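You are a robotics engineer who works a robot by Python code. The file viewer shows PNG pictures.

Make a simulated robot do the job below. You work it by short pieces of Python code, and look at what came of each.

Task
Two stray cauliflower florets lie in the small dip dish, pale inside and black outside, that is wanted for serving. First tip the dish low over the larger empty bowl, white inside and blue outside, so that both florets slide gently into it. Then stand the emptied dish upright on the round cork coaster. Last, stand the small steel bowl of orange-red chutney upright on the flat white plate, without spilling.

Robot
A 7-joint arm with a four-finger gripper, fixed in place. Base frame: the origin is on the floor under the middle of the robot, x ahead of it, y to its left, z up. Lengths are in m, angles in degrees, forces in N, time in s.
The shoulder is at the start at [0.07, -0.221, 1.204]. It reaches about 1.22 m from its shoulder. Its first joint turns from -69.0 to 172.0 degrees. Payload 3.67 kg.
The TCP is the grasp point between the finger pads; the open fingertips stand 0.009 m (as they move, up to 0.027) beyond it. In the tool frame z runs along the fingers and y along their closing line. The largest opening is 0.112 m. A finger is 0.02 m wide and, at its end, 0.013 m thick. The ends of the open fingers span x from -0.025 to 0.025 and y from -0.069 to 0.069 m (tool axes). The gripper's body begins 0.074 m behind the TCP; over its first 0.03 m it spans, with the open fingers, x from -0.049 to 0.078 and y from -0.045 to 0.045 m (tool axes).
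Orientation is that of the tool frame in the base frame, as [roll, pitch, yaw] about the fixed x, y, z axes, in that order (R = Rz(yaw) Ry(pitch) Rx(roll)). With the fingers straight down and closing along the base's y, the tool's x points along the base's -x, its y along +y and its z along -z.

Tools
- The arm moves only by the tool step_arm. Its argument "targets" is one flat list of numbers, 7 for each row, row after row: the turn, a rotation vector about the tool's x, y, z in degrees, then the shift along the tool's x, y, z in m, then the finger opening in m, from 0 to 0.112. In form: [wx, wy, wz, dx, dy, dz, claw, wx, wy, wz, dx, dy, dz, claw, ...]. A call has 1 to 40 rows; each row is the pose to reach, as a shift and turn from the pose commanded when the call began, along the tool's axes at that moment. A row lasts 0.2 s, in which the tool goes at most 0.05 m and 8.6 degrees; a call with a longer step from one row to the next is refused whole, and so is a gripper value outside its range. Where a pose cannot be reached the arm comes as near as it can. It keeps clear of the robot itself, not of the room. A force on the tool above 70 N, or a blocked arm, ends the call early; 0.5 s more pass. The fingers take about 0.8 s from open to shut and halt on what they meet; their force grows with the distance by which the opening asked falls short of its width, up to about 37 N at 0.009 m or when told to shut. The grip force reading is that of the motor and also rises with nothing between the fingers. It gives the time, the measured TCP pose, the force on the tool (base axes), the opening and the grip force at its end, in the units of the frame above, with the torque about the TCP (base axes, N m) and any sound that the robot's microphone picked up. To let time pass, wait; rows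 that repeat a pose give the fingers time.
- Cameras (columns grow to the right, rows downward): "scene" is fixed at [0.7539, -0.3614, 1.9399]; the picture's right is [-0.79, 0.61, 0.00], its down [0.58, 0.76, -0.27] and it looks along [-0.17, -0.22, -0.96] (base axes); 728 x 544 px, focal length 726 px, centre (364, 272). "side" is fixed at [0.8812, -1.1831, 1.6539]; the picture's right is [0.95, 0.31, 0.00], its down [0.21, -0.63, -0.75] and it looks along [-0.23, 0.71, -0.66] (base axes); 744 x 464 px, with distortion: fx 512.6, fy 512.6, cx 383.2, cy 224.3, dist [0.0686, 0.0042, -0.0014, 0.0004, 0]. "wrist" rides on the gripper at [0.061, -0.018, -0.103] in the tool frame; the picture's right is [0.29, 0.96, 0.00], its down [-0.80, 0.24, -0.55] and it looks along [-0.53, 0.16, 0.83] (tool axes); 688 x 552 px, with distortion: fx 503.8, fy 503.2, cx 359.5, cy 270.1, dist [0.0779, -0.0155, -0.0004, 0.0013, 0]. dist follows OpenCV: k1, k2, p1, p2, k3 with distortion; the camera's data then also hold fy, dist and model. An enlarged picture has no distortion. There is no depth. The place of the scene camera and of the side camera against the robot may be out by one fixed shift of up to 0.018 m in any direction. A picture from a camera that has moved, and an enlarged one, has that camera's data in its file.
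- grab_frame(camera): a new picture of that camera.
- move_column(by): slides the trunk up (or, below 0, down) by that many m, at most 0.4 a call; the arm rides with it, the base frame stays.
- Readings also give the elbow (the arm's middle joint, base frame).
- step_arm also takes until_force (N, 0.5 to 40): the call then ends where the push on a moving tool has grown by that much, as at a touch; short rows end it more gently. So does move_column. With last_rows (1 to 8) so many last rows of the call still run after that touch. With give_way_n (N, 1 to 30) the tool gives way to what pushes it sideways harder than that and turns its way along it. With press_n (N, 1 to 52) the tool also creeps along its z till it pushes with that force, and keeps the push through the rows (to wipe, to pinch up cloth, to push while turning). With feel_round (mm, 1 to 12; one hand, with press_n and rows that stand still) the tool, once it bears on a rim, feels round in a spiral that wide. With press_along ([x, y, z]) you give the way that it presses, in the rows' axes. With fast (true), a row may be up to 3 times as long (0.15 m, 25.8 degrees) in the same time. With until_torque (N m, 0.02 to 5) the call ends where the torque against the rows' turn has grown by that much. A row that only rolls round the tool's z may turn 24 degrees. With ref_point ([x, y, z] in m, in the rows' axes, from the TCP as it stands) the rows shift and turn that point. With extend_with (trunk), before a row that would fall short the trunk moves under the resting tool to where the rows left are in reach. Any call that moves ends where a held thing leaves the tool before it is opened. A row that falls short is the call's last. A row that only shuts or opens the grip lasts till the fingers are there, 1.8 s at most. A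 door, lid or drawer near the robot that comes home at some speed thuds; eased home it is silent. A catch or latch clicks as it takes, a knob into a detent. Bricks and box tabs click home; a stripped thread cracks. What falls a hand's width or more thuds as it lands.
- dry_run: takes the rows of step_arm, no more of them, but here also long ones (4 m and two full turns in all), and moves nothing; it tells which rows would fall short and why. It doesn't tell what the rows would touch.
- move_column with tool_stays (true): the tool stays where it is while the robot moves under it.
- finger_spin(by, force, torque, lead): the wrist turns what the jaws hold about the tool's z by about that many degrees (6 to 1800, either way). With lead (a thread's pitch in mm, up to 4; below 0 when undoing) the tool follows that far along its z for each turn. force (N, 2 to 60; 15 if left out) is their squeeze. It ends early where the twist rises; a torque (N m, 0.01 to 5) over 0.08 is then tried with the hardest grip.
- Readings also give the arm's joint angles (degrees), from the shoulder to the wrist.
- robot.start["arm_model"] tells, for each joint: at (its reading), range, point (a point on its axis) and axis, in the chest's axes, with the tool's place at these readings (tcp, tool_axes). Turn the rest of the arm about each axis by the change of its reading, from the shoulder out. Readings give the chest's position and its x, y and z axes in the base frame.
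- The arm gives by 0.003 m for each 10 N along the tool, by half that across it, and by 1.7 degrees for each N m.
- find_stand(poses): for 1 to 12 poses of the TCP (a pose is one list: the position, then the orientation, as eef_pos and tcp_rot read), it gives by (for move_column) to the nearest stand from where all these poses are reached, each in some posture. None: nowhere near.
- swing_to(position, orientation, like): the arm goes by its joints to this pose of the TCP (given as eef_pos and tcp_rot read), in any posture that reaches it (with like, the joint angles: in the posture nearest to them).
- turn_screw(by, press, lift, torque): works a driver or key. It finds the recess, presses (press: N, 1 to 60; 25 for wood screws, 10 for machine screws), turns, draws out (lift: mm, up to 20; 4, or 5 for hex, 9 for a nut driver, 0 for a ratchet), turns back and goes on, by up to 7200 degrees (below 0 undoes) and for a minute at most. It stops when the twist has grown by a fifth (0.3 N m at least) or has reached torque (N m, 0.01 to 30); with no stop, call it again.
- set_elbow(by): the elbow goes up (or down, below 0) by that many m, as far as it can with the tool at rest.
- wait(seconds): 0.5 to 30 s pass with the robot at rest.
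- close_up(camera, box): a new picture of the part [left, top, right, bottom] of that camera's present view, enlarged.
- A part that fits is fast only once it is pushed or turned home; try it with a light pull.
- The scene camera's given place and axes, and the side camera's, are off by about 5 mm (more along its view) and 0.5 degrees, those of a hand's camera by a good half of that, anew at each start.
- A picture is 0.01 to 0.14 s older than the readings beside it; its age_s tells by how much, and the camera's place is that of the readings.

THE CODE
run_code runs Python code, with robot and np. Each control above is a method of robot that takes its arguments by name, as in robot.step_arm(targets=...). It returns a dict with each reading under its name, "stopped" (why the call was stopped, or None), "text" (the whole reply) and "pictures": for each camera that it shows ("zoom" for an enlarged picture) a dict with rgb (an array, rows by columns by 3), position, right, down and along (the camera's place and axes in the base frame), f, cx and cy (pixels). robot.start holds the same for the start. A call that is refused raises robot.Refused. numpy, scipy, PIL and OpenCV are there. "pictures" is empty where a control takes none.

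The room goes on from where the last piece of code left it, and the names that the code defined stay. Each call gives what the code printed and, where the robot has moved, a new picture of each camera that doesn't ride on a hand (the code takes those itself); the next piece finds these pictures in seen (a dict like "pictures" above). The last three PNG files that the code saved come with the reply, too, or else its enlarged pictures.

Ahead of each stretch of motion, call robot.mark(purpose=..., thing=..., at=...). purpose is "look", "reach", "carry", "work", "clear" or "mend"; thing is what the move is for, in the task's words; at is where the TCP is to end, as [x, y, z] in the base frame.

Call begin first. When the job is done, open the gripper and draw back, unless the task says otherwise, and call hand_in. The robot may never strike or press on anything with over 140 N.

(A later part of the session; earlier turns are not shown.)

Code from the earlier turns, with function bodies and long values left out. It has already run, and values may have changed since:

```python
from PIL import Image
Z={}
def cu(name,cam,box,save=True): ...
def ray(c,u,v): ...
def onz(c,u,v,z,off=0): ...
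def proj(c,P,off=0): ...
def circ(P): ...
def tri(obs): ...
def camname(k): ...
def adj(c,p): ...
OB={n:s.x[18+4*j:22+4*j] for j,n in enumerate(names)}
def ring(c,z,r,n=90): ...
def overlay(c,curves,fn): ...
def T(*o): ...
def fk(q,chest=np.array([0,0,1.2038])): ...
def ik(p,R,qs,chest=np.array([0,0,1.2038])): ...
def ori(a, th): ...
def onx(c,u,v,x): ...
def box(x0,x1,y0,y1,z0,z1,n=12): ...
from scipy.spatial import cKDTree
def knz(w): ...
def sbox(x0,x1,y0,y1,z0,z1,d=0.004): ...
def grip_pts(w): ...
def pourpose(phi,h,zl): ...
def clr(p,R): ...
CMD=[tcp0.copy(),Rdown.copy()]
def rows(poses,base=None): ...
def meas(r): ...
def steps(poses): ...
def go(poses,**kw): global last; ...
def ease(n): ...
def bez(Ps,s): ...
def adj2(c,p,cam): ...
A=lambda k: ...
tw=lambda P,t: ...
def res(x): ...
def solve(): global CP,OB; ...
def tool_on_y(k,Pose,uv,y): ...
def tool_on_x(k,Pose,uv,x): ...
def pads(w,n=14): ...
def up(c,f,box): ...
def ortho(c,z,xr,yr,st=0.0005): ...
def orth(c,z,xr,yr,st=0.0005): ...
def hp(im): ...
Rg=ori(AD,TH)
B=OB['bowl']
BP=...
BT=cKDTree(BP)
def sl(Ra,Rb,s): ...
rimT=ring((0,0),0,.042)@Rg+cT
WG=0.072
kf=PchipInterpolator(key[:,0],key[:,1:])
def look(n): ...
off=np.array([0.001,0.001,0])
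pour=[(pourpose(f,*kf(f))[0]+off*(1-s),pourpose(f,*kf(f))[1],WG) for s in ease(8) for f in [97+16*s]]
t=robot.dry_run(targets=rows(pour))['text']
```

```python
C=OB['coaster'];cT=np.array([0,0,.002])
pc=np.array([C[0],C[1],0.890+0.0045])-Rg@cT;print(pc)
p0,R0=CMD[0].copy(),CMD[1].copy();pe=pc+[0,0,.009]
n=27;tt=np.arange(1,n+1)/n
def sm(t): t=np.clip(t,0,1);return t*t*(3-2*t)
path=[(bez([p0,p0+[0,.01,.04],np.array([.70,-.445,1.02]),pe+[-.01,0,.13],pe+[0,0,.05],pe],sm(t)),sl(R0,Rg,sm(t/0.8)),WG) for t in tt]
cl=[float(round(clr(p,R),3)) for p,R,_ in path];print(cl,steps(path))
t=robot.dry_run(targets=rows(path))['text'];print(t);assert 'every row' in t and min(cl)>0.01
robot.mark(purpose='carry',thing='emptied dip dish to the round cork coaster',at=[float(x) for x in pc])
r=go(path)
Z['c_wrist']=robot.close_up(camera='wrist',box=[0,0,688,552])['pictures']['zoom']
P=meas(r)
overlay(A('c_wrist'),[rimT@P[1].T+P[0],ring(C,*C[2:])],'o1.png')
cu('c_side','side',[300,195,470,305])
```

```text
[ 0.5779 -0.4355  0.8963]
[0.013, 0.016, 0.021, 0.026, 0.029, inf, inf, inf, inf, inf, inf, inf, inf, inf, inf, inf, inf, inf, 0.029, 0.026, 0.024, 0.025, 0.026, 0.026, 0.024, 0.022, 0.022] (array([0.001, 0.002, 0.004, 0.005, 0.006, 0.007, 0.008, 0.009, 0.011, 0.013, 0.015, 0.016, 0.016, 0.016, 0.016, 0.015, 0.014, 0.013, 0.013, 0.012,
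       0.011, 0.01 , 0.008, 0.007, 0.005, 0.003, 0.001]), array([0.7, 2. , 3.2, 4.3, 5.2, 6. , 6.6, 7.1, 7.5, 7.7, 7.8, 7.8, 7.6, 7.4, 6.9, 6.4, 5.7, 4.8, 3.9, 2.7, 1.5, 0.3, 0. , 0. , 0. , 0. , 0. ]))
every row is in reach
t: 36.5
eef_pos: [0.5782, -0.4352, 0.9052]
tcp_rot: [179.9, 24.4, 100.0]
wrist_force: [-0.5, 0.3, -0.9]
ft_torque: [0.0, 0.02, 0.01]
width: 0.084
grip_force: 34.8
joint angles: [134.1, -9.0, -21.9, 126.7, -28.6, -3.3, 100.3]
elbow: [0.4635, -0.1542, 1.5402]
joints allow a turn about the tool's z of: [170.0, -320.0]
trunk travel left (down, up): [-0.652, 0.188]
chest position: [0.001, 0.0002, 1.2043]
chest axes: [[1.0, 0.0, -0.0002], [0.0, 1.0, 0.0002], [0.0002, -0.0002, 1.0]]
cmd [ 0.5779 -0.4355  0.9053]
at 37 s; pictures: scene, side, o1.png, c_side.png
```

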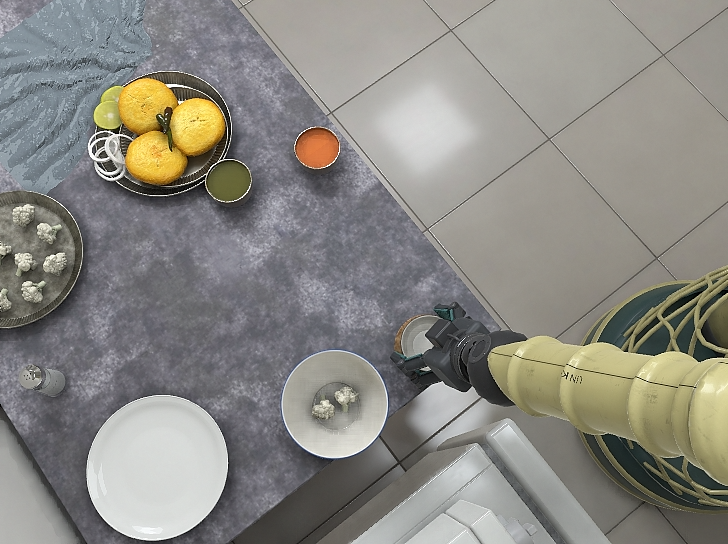

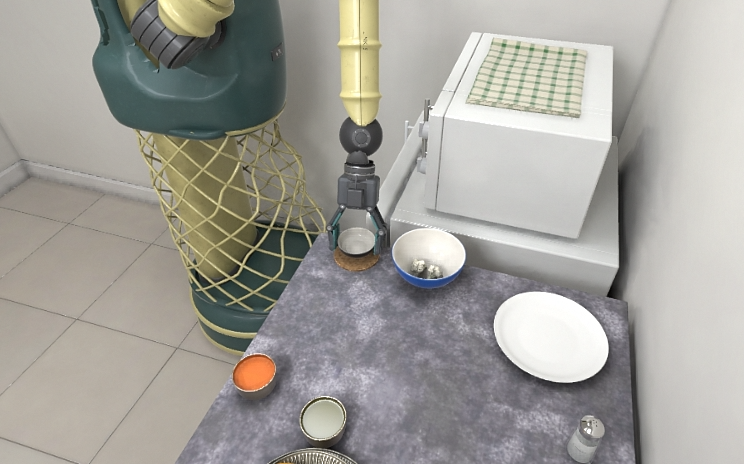

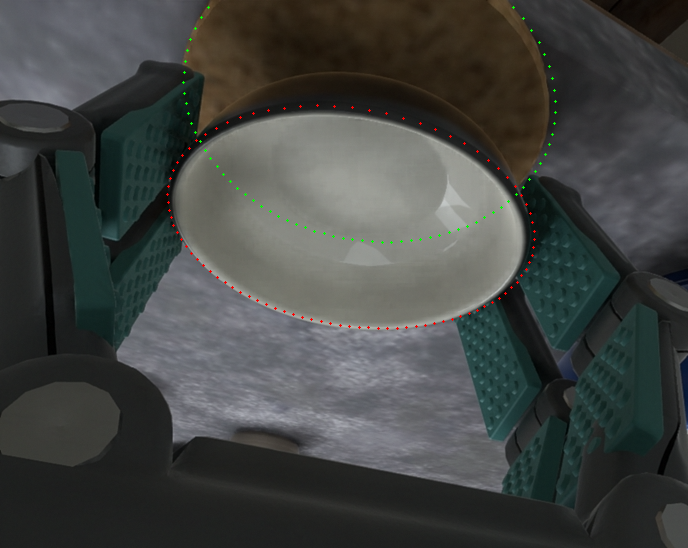

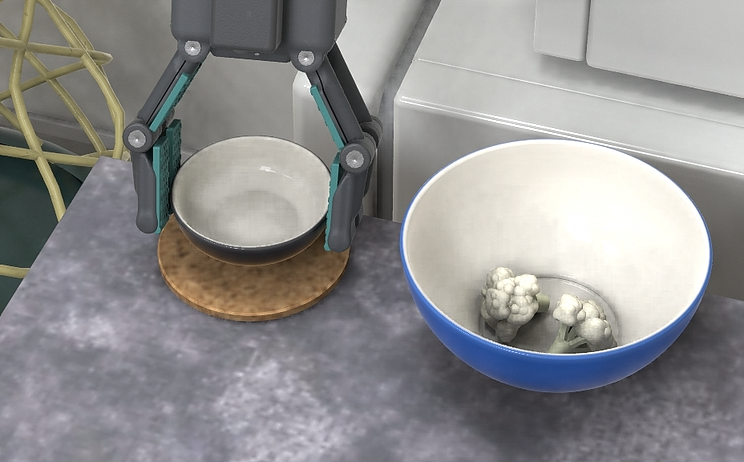

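```python
p0=CMD[0].copy()
r=go([(p0-np.array([0,0,d]),Rg,WG) for d in (.003,.0055,.0075,.009,.0105,.012,.013)],until_force=3.5)
cu('c_side','side',[300,195,470,305])
```

```text
t: 38.2
eef_pos: [0.5773, -0.4356, 0.8976]
tcp_rot: [179.9, 24.4, 100.0]
wrist_force: [0.3, -0.3, -0.1]
ft_torque: [0.02, -0.01, -0.02]
width: 0.084
grip_force: 35.4
joint angles: [133.0, -9.2, -22.1, 126.5, -28.2, -2.5, 100.4]
elbow: [0.4716, -0.1527, 1.5325]
joints allow a turn about the tool's z of: [170.0, -320.0]
trunk travel left (down, up): [-0.652, 0.188]
chest position: [0.0009, 0.0002, 1.2042]
chest axes: [[1.0, 0.0, -0.0002], [0.0, 1.0, 0.0003], [0.0002, -0.0003, 1.0]]
stopped in row 6: the force on the tool changed by as much as was asked; the commanded pose now lies on the row's line, as far along as the tool got
cmd [ 0.5773 -0.4356  0.8976]
at 38 s; pictures: scene, side, c_side.png
```

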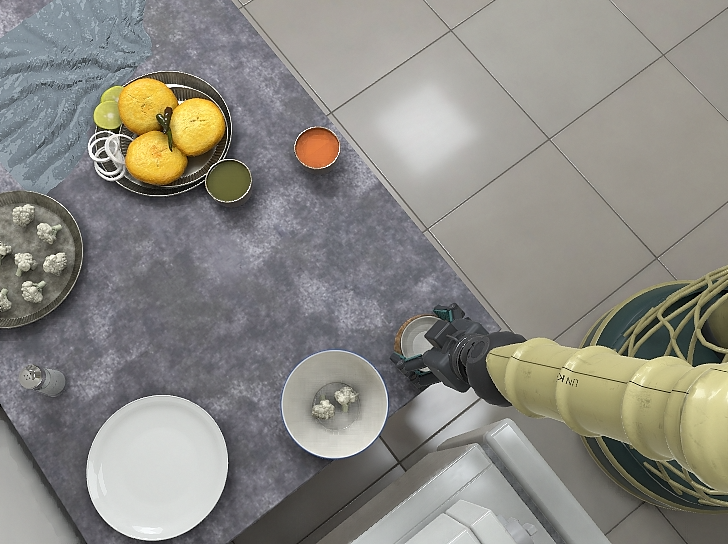

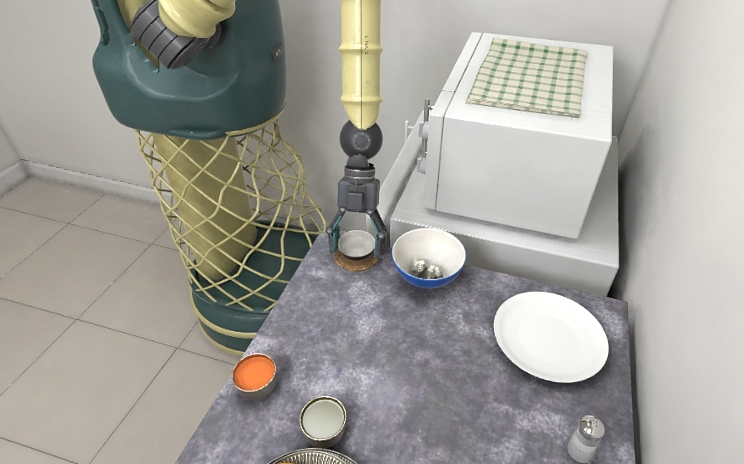

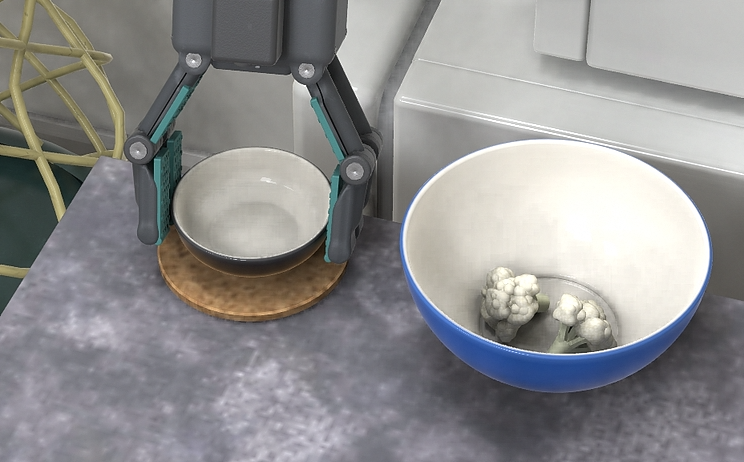

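```python
CMD[0]=np.array([p0[0],p0[1],0.8976]);CMD[1]=Rg
p0=CMD[0].copy()
H=OB['chut'];Rh=ori(-40,12);hT=np.array([0,0,-.003]);ph=H[:3]-Rh@hT
preh=ph+np.array([-.004,.012,.062])
up1=p0+np.array([-.004,.008,.06])
rel=[(p0,Rg,.088),(p0,Rg,.098)]+[(p0+(up1-p0)*s,Rg,.098) for s in ease(5)]
G2=grip_pts(.098)
print([round(float(BT.query(G2@R.T+p)[0].min()),3) for p,R,_ in rel])
rc=[(bez([up1,up1+[-.005,-.03,.04],preh+[0,.06,.06],preh],s),sl(Rg,Rh,s),.098) for s in ease(15)]
PL=OB['plate'];pp=np.array([PL[0],PL[1],ph[2]+.006])
t=robot.dry_run(targets=rows(rel+rc+[(ph,Rh,.09),(ph+[0,0,.05],Rh,.09),(pp+[0,0,.05],Rh,.09),(pp,Rh,.09)]))['text'];print(t);assert 'every row' in t
robot.mark(purpose='clear',thing='emptied dip dish on the cork coaster',at=[float(x) for x in up1])
r=go(rel);assert not r['stopped']
robot.mark(purpose='reach',thing='small steel bowl of orange-red chutney',at=[float(x) for x in ph])
print(steps(rc))
r=go(rc)
Z['h_wrist']=robot.close_up(camera='wrist',box=[0,0,688,552])['pictures']['zoom']
overlay(A('h_wrist'),[ring(H,*H[2:])],'o1.png')
cu('h_side','side',[150,280,350,420]);Ph=meas(r)
```

```text
[0.015, 0.015, 0.018, 0.02, 0.021, 0.029, 0.033]
every row is in reach
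t: 40.8
eef_pos: [0.5737, -0.4259, 0.9574]
tcp_rot: [-179.7, 24.9, 100.1]
wrist_force: [-0.4, 0.4, 0.1]
ft_torque: [-0.03, -0.02, 0.0]
width: 0.0974
grip_force: 0.1
joint angles: [141.0, -8.8, -20.5, 128.3, -27.9, -8.6, 97.6]
elbow: [0.4206, -0.1557, 1.5846]
joints allow a turn about the tool's z of: [120.0, -310.0]
trunk travel left (down, up): [-0.652, 0.188]
chest position: [0.0009, 0.0001, 1.2042]
chest axes: [[1.0, 0.0, -0.0001], [0.0, 1.0, 0.0003], [0.0001, -0.0003, 1.0]]
cmd [ 0.5739 -0.4275  0.9576]
(array([0.002, 0.006, 0.012, 0.02 , 0.028, 0.036, 0.043, 0.045, 0.044, 0.039, 0.032, 0.024, 0.017, 0.01 , 0.003]), array([0.5, 1.5, 2.3, 3. , 3.5, 3.9, 4.1, 4.2, 4.1, 3.9, 3.5, 3. , 2.3, 1.5, 0.5]))
t: 44.2
eef_pos: [0.5192, -0.7711, 0.9527]
tcp_rot: [179.7, 11.9, 140.1]
wrist_force: [-0.2, 0.1, -0.3]
ft_torque: [-0.01, -0.02, -0.02]
width: 0.0974
grip_force: 0.1
joint angles: [162.7, 44.5, -37.2, 105.3, -43.7, -25.8, 24.0]
elbow: [0.203, -0.6005, 1.5339]
joints allow a turn about the tool's z of: [240.0, -200.0]
trunk travel left (down, up): [-0.652, 0.188]
chest position: [0.0003, -0.0013, 1.2041]
chest axes: [[1.0, -0.0001, -0.0001], [0.0001, 1.0, 0.0006], [0.0001, -0.0006, 1.0]]
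cmd [ 0.5206 -0.7707  0.9563]
at 44 s; pictures: scene, side, o1.png, h_side.png
```

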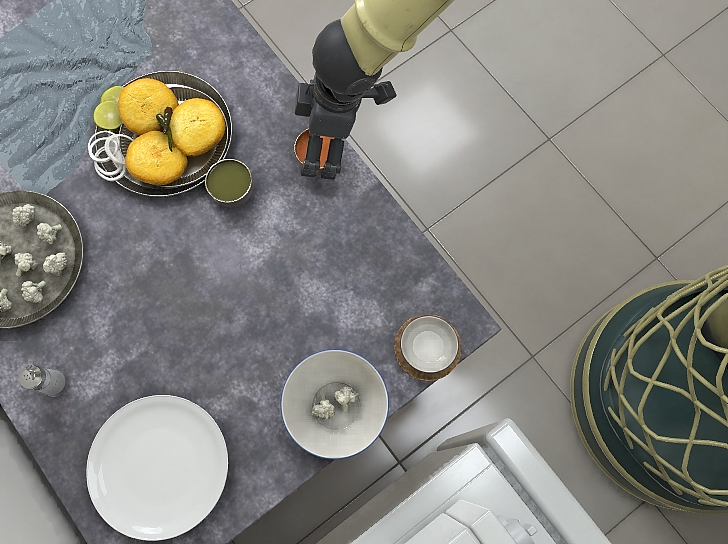

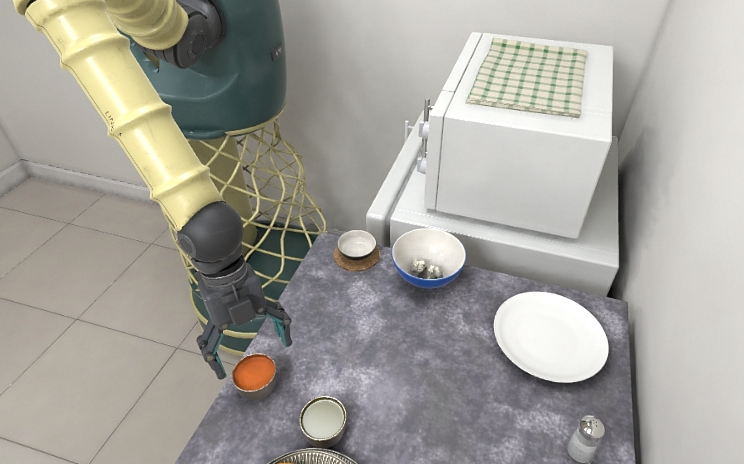

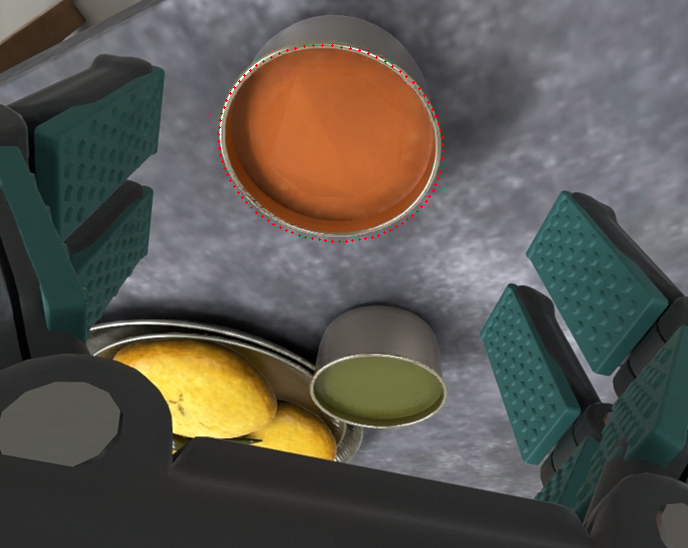

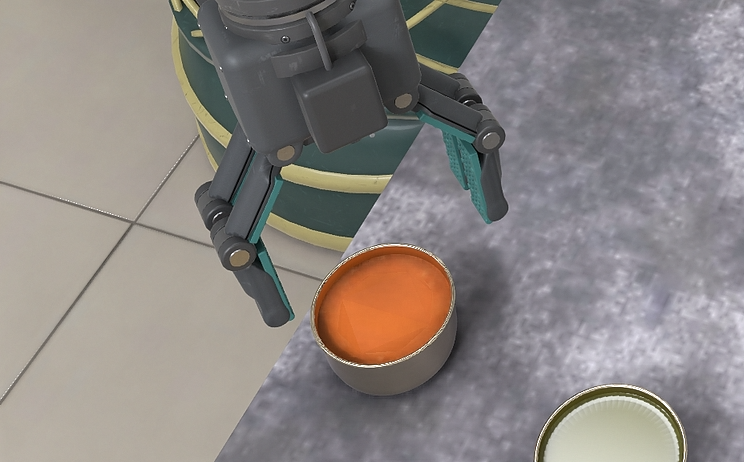

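```python
CMD[0]=Ph[0].copy();p0=CMD[0].copy()
r=go([(bez([p0,ph+[0,0,.03],ph],s),Rh,.098-.008*s) for s in ease(7)])
Z['h2_wrist']=robot.close_up(camera='wrist',box=[0,0,688,552])['pictures']['zoom']
P=meas(r);hrimT=ring((0,0),0,.036)@Rh+hT
overlay(A('h2_wrist'),[hrimT@P[1].T+P[0]],'o1.png')
cu('h2_side','side',[180,320,340,420]);print(P[1].T@(H[:3]-P[0]))
```

```text
t: 46.1
eef_pos: [0.5261, -0.7816, 0.896]
tcp_rot: [179.8, 11.6, 140.0]
wrist_force: [1.1, -0.2, 0.3]
ft_torque: [0.0, 0.0, 0.01]
width: 0.0899
grip_force: 0.1
joint angles: [156.2, 47.7, -34.8, 102.4, -44.5, -22.5, 24.3]
elbow: [0.2323, -0.621, 1.4985]
joints allow a turn about the tool's z of: [240.0, -210.0]
trunk travel left (down, up): [-0.652, 0.188]
chest position: [0.0005, -0.0013, 1.2029]
chest axes: [[1.0, 0.0, -0.0001], [0.0, 1.0, 0.0008], [0.0001, -0.0008, 1.0]]
cmd [ 0.5246 -0.7827  0.8943]
[ 0.0009 -0.0018 -0.0014]
at 46 s; pictures: scene, side, o1.png, h2_side.png
```

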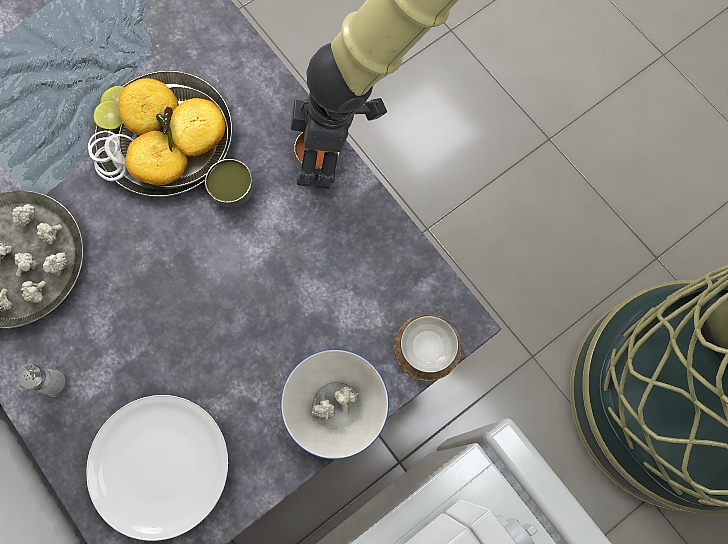

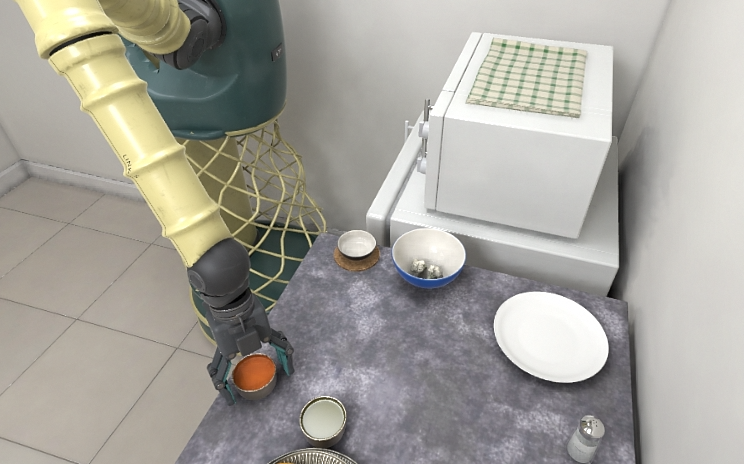

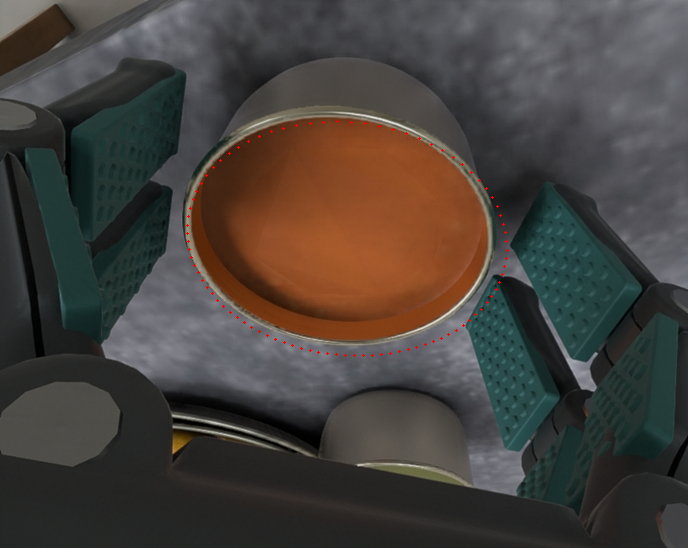

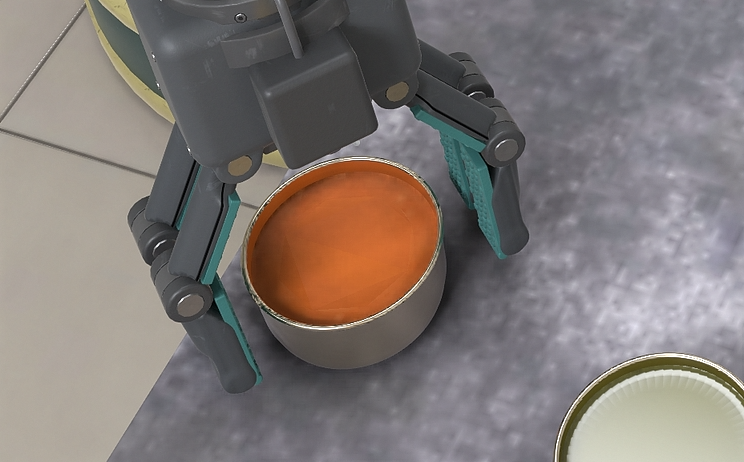

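```python
ph2=CMD[0]+Rh@np.array([.001,-.0015,.002]);WH=0.061
r=go([(ph2,Rh,w) for w in (.083,.077,.073,.069,WH)])
Phg=meas(r)
Z['h3_wrist']=robot.close_up(camera='wrist',box=[0,0,688,552])['pictures']['zoom']
overlay(A('h3_wrist'),[hrimT@Phg[1].T+Phg[0]],'o1.png')
cu('h3_side','side',[180,320,340,420])
```

```text
t: 47.8
eef_pos: [0.5246, -0.784, 0.8931]
tcp_rot: [179.7, 12.1, 140.1]
wrist_force: [0.8, -0.4, 0.5]
mean force: [0.08, -0.25, 0.5]
ft_torque: [0.01, 0.0, -0.01]
width: 0.0667
grip_force: 20.8
joint angles: [156.2, 47.8, -35.1, 102.6, -44.6, -21.9, 24.3]
elbow: [0.2346, -0.6237, 1.5003]
joints allow a turn about the tool's z of: [240.0, -210.0]
trunk travel left (down, up): [-0.652, 0.188]
chest position: [0.0007, -0.0014, 1.203]
chest axes: [[1.0, 0.0, -0.0002], [0.0, 1.0, 0.0009], [0.0002, -0.0009, 1.0]]
cmd [ 0.5232 -0.7834  0.8921]
at 48 s; pictures: scene, side, o1.png, h3_side.png
```

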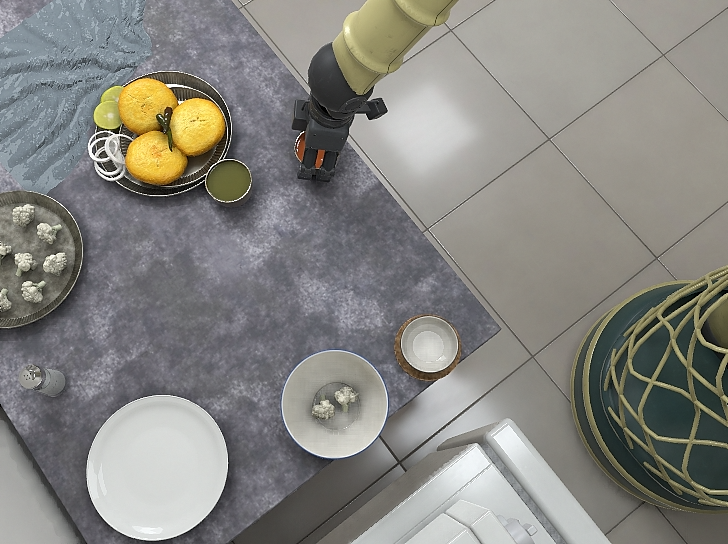

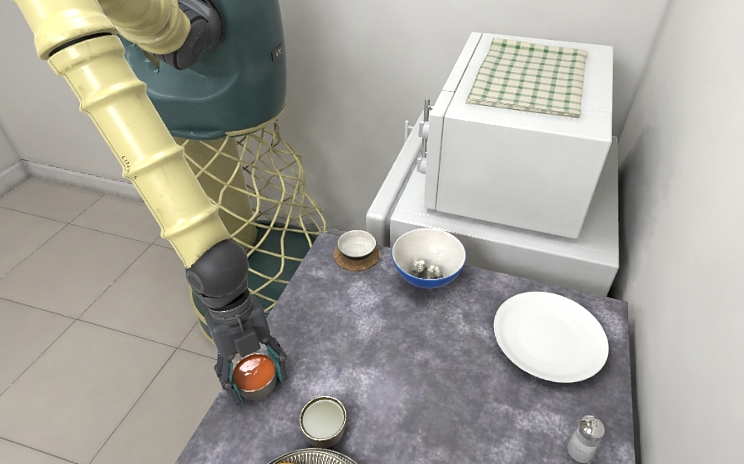

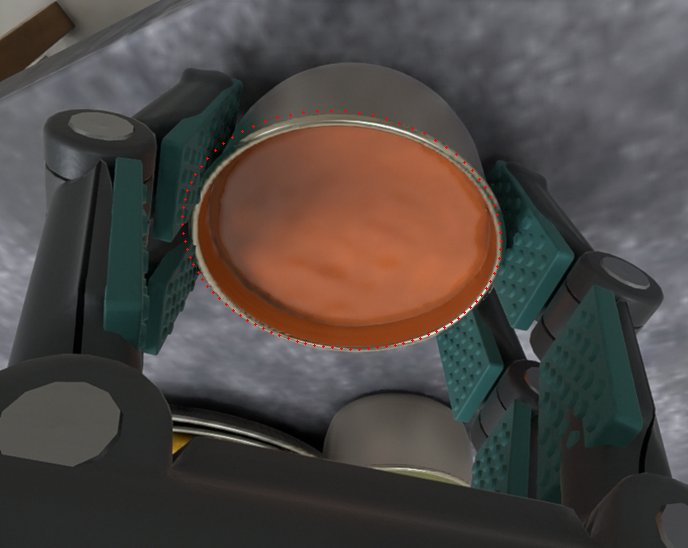

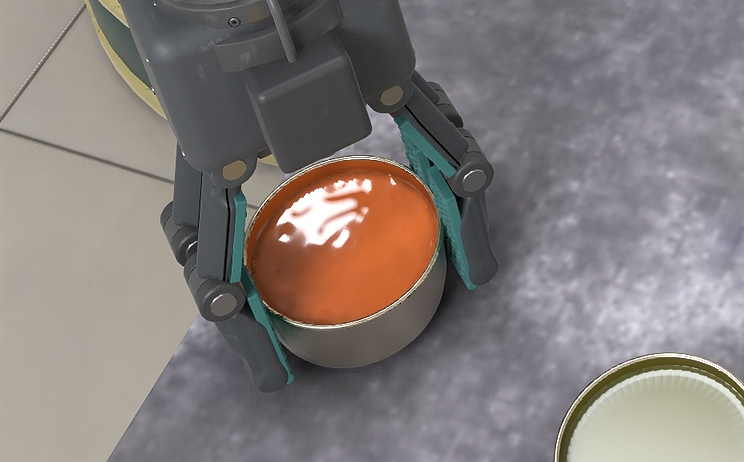

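```python
WH=0.056
p0=CMD[0].copy();dlt=np.r_[PL[:2]-H[:2],0];pp=p0+dlt+[0,0,.007];pe=p0+dlt+[0,0,.019]
ctrl=[p0,p0+[0,0,.05],p0+dlt*.25+[0,.02,.04],p0+dlt*.75+[0,0,.045],p0+dlt+[0,0,.06],pe]
S=np.linspace(0,1,600);Q=np.array([bez(ctrl,s) for s in S]);L=np.r_[0,np.cumsum(np.linalg.norm(np.diff(Q,axis=0),axis=1))]
tt=np.arange(1,37)/36;u=0.5*sm(tt)+0.5*(10*tt**3-15*tt**4+6*tt**5)
carry=[(p0,Rh,WH)]+[(bez(ctrl,np.interp(x*L[-1],L,S)),Rh,WH) for x in u]
HP=np.vstack([grip_pts(.067)]+[ring((0,0),z,r_)@Rh+hT for z,r_ in((0,.036),(-.02,.034),(-.037,.032),(-.037,.015))])
OBS=cKDTree(np.vstack([BP,ring(PL,PL[2],PL[3],200),ring(PL,PL[2]-.005,PL[3]-.012,200),ring((.666,-.823),.898,.036),ring((.666,-.823),.88,.035)]))
cl=[round(float(OBS.query(HP@R.T+p)[0].min()),3) for p,R,_ in carry];print(cl,steps(carry)[0],[round(float(p[2]-p0[2]),3) for p,_,_ in carry])
t=robot.dry_run(targets=rows(carry))['text'];print(t);assert 'every row' in t and min(cl)>0.014
robot.mark(purpose='carry',thing='small steel bowl of orange-red chutney to the flat white plate',at=[float(x) for x in pp])
r=go(carry)
P=meas(r)
Z['h4_wrist']=robot.close_up(camera='wrist',box=[0,0,688,552])['pictures']['zoom']
overlay(A('h4_wrist'),[hrimT@P[1].T+P[0],ring(PL,*PL[2:])],'o1.png')
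cu('h4_side','side',[460,270,650,390])
```

```text
[0.072, 0.072, 0.071, 0.071, 0.07, 0.067, 0.064, 0.061, 0.055, 0.048, 0.043, 0.041, 0.035, 0.031, 0.034, 0.044, 0.06, 0.079, 0.075, 0.07, 0.069, 0.053, 0.041, 0.027, 0.024, 0.023, 0.023, 0.022, 0.026, 0.028, 0.03, 0.032, 0.035, 0.036, 0.035, 0.035, 0.035] [0.    0.001 0.002 0.004 0.006 0.008 0.01  0.012 0.014 0.016 0.018 0.019 0.021 0.022 0.023 0.024 0.025 0.026 0.026 0.026 0.026 0.025 0.024 0.023
 0.022 0.021 0.019 0.018 0.016 0.014 0.012 0.01  0.008 0.006 0.004 0.002 0.001] [0.0, 0.001, 0.003, 0.007, 0.012, 0.017, 0.022, 0.026, 0.029, 0.032, 0.035, 0.037, 0.038, 0.04, 0.041, 0.042, 0.043, 0.044, 0.044, 0.045, 0.045, 0.046, 0.046, 0.046, 0.046, 0.045, 0.044, 0.043, 0.042, 0.04, 0.037, 0.034, 0.03, 0.026, 0.022, 0.02, 0.019]
every row is in reach
t: 59.2
eef_pos: [0.9901, -0.5366, 0.9133]
tcp_rot: [179.7, 12.0, 140.1]
wrist_force: [0.2, 0.1, -2.3]
ft_torque: [0.01, 0.04, 0.02]
width: 0.0667
grip_force: 36.0
joint angles: [111.1, 23.6, 8.6, 51.9, -26.7, -49.5, 35.0]
elbow: [0.5267, -0.4254, 1.3447]
joints allow a turn about the tool's z of: [160.0, -220.0]
trunk travel left (down, up): [-0.652, 0.188]
chest position: [0.001, -0.0012, 1.2046]
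chest axes: [[1.0, 0.0, -0.0005], [0.0, 1.0, 0.0008], [0.0005, -0.0008, 1.0]]
cmd [ 0.9883 -0.5364  0.9111]
at 60 s; pictures: scene, side, o1.png, h4_side.png
```

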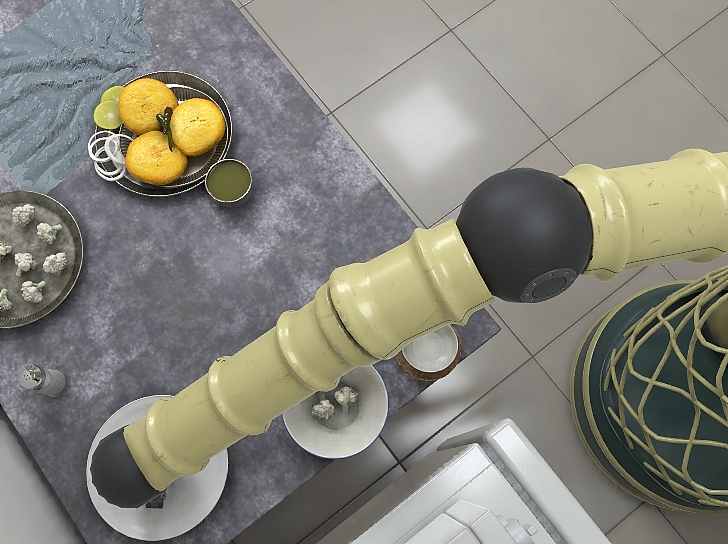

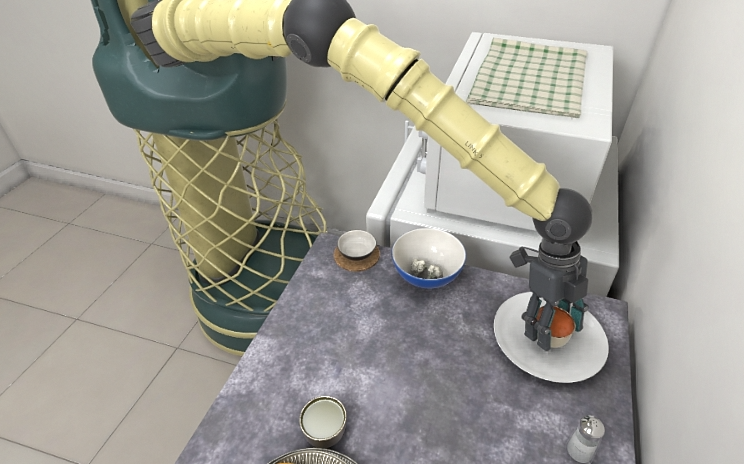

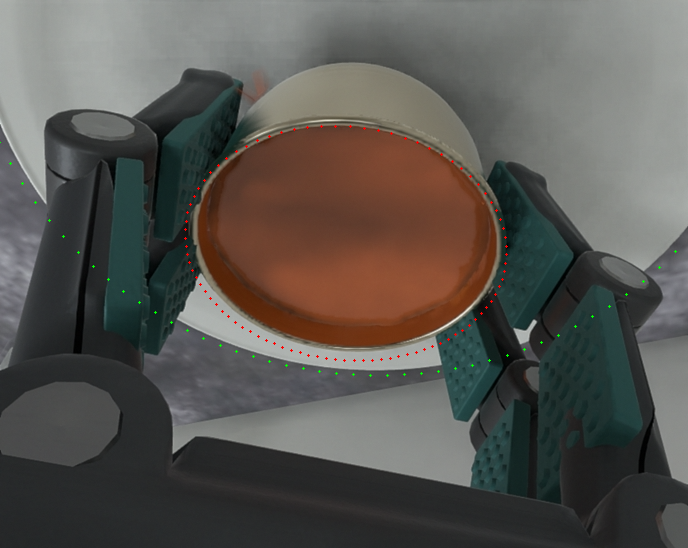

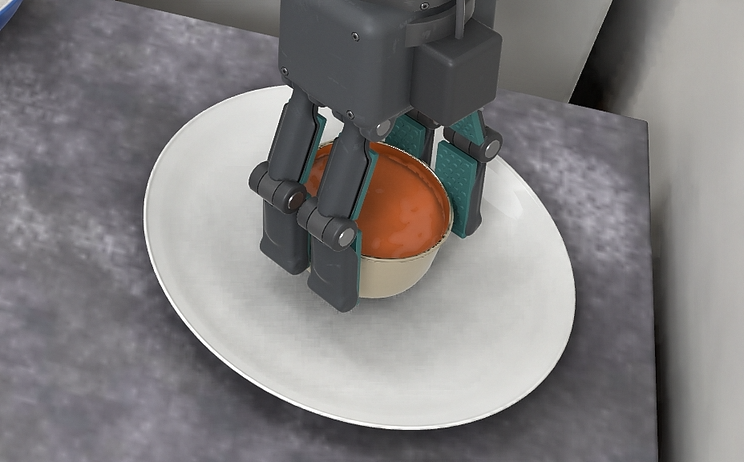

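```python
p0=CMD[0].copy()
r=go([(p0-np.array([0,0,d]),Rh,WH) for d in (.002,.0045,.007,.009,.0105,.012,.0135,.015,.0165,.018,.0195,.021)],until_force=4)
cu('h5_side','side',[460,270,650,390]);cu('h5_wrist','wrist',[130,0,560,345]);
```

```text
t: 65.3
eef_pos: [0.9897, -0.5369, 0.9014]
tcp_rot: [179.7, 12.1, 140.1]
wrist_force: [-0.2, 0.2, 0.7]
ft_torque: [-0.02, -0.01, 0.04]
width: 0.0667
grip_force: 36.1
joint angles: [110.2, 23.6, 8.5, 51.5, -26.5, -48.7, 34.9]
elbow: [0.5329, -0.4204, 1.3341]
joints allow a turn about the tool's z of: [160.0, -220.0]
trunk travel left (down, up): [-0.652, 0.188]
chest position: [0.0009, -0.0011, 1.2045]
chest axes: [[1.0, 0.0001, -0.0004], [-0.0001, 1.0, 0.0007], [0.0004, -0.0007, 1.0]]
stopped in row 9: the force on the tool changed by as much as was asked; the commanded pose now lies on the row's line, as far along as the tool got
cmd [ 0.9897 -0.5369  0.9014]
at 65 s; pictures: scene, side, h5_side.png, h5_wrist.png
```

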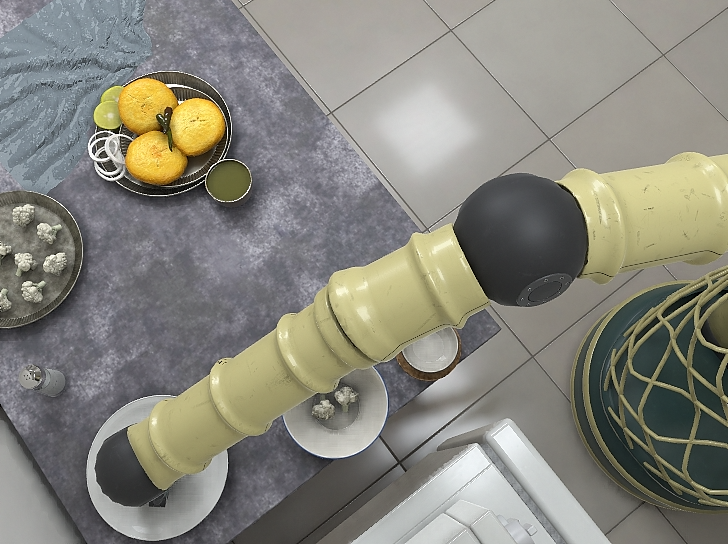

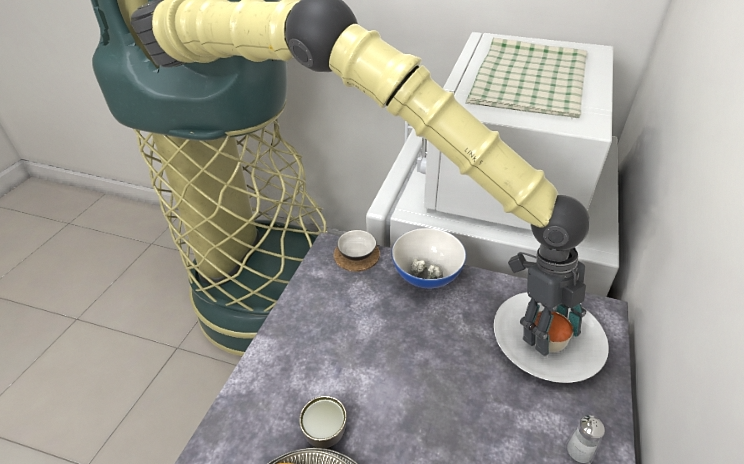

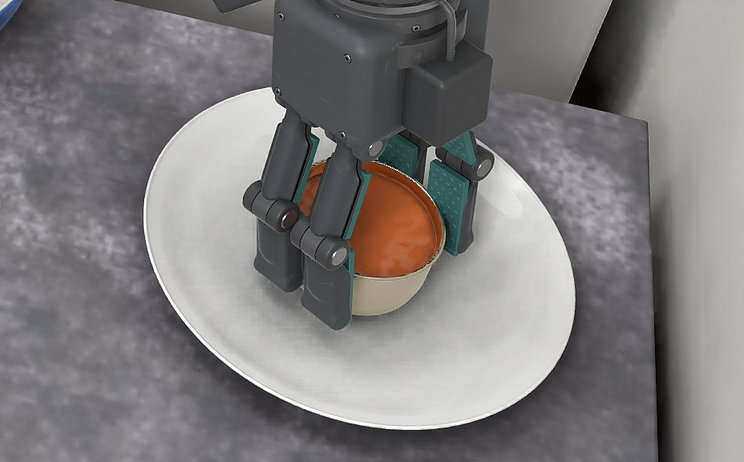

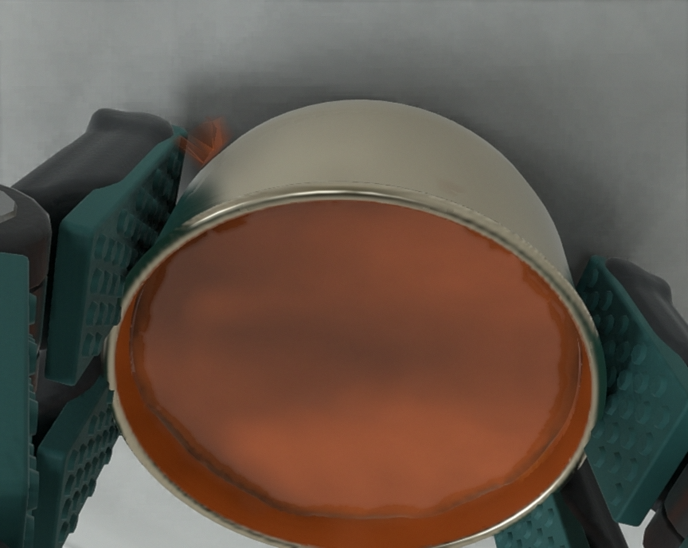

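```python
CMD[1]=Rh;p0=CMD[0].copy();pe=p0+np.array([-.10,-.08,.17])
rel=[(p0,Rh,w) for w in (.069,.079,.092)]+[(bez([p0,p0+[-.004,.003,.07],p0+[-.01,.005,.14],pe],s),Rh,.092) for s in ease(11)]
HB=cKDTree(np.vstack([ring((0,0),z,r_)@Rh+hT for z,r_ in((0,.036),(-.01,.034),(-.02,.034))])@Rh.T+p0)
cl=[round(float(HB.query(grip_pts(.092)@R.T+p)[0].min()),3) for p,R,_ in rel[2:]];print(cl,steps(rel)[0]);assert min(cl)>.008
robot.mark(purpose='clear',thing='small steel bowl of chutney on the white plate',at=[float(x) for x in pe])
r=go(rel)
cu('f1_side','side',[320,200,640,400]);cu('f2_scene','scene',[50,380,270,544]);cu('f3_scene','scene',[130,90,490,360]);
```

```text
[0.01, 0.01, 0.01, 0.019, 0.039, 0.063, 0.087, 0.108, 0.125, 0.137, 0.147, 0.151] [0.    0.    0.    0.005 0.013 0.02  0.024 0.027 0.028 0.029 0.031 0.029 0.022 0.009]
t: 69.6
eef_pos: [0.8894, -0.6158, 1.0697]
tcp_rot: [179.7, 12.0, 140.1]
wrist_force: [0.3, -0.3, 1.0]
ft_torque: [-0.04, -0.01, -0.02]
width: 0.0923
grip_force: 0.0
joint angles: [132.6, 30.4, 0.7, 68.4, -30.3, -51.8, 32.2]
elbow: [0.4251, -0.4845, 1.4767]
joints allow a turn about the tool's z of: [180.0, -220.0]
trunk travel left (down, up): [-0.652, 0.188]
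chest position: [0.0007, -0.0012, 1.2045]
chest axes: [[1.0, -0.0001, -0.0003], [0.0001, 1.0, 0.0007], [0.0003, -0.0007, 1.0]]
cmd [ 0.8897 -0.6169  1.0714]
at 70 s; pictures: scene, side, f1_side.png, f2_scene.png, f3_scene.png
```

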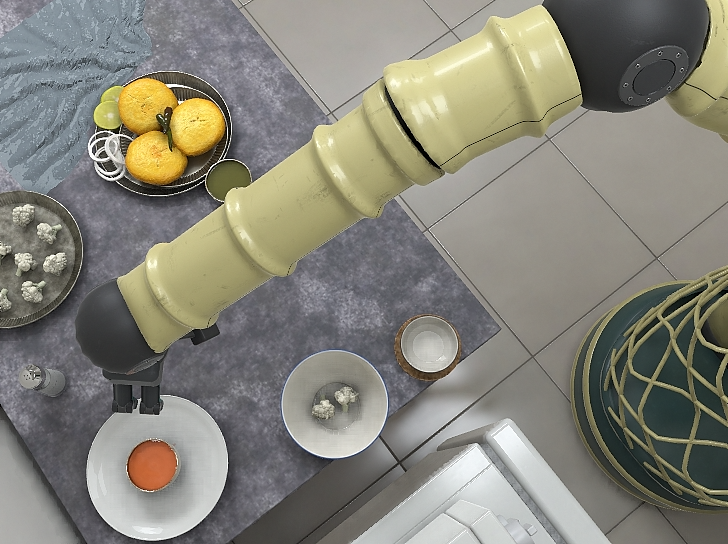

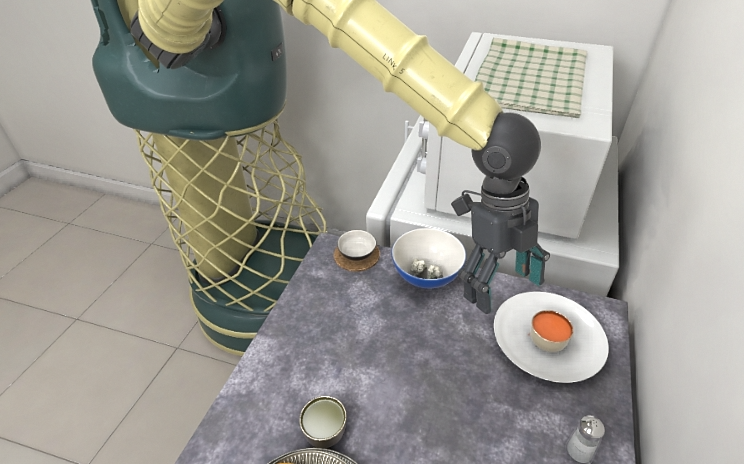

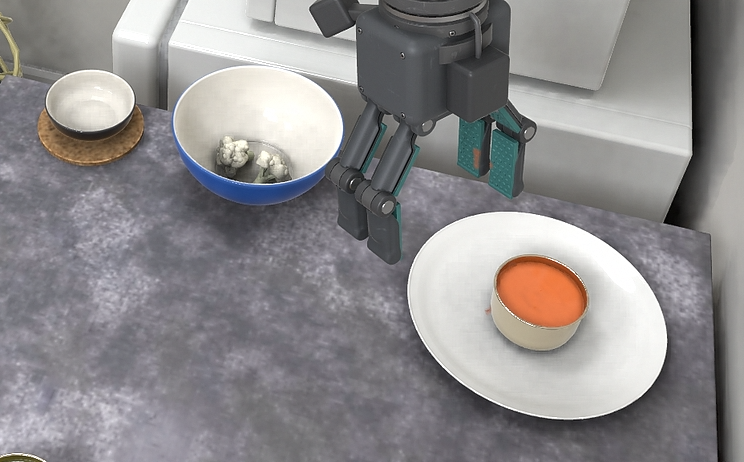

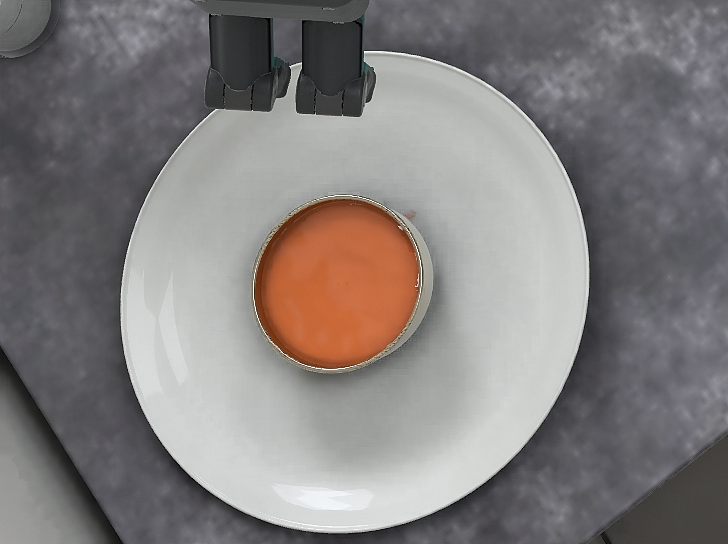

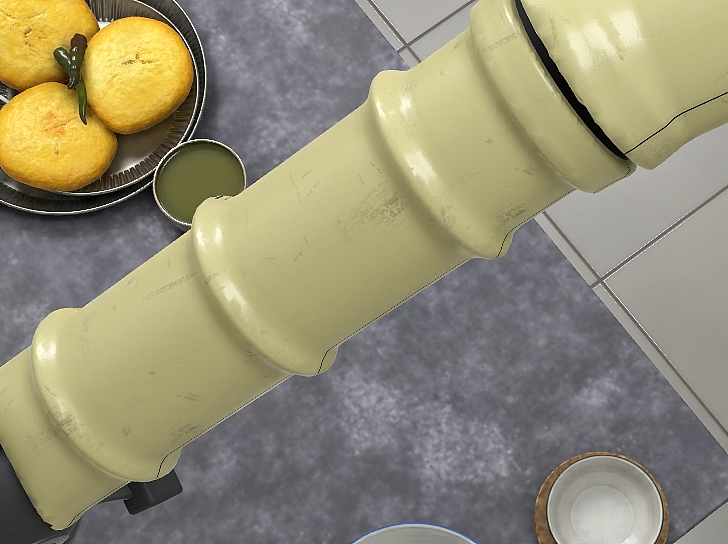

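```python
a=cu('g1_side','side',[500,298,604,363],False);b=cu('g2_side','side',[490,235,594,300],False)
c=cu('g3_side','side',[200,290,480,464],False);d=cu('g4_scene','scene',[105,428,205,503],False)
hc=np.array([PL[0]+.0005,PL[1],H[2]+.0083])
overlay(A('g1_side'),[ring(hc,hc[2],.036,50),ring(hc,hc[2]-.007,.033,50)],'o1.png')
Image.fromarray(np.vstack([b['rgb'],c['rgb']])).save('o2.png');Image.fromarray(d['rgb']).save('o3.png')
```

```text
at 74 s; pictures: o1.png, o2.png, o3.png
```

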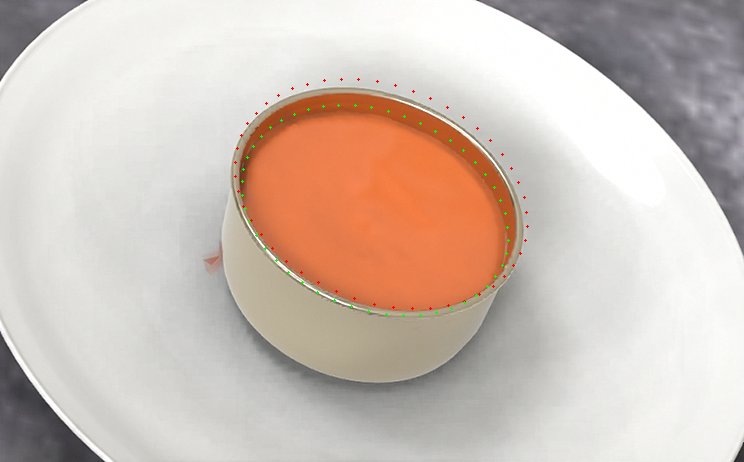

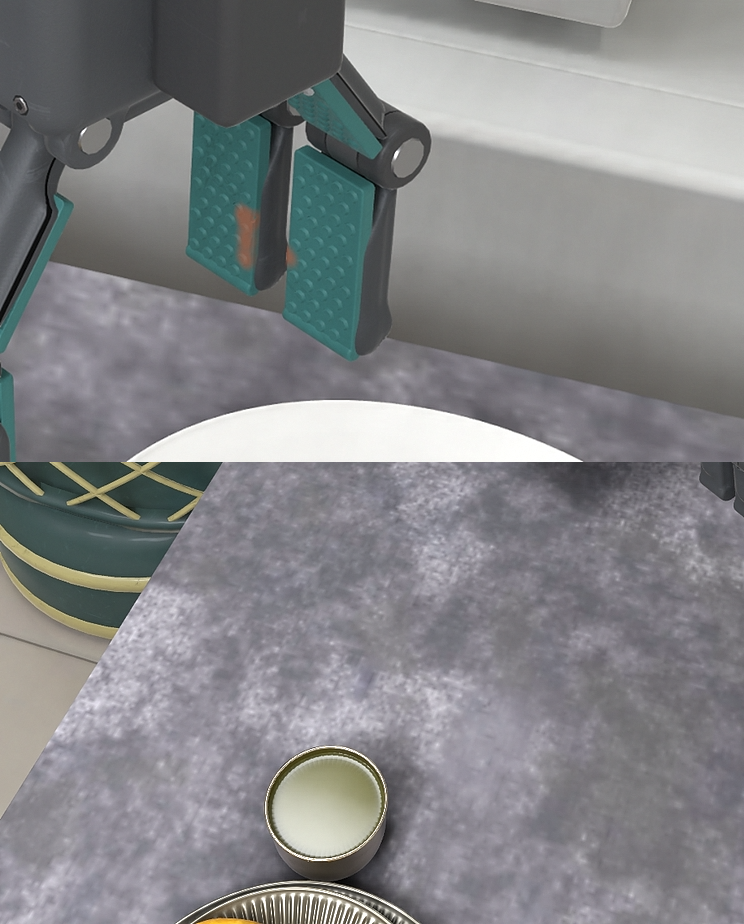

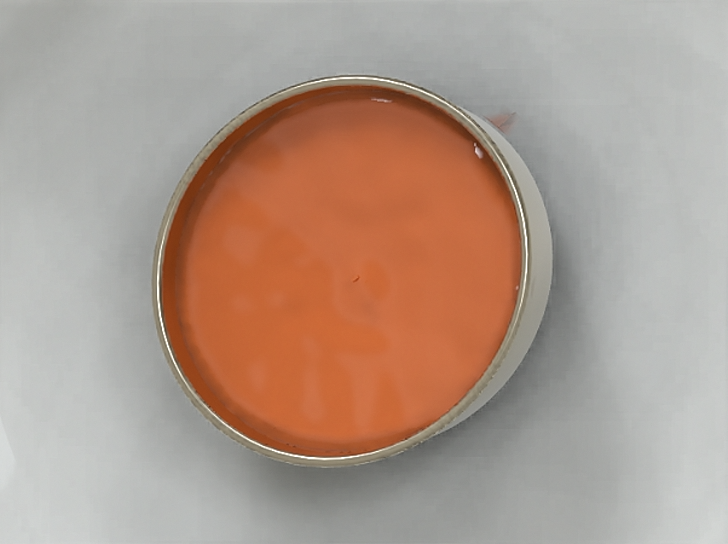

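Request:
hand_in()

```text
Handed in.
```

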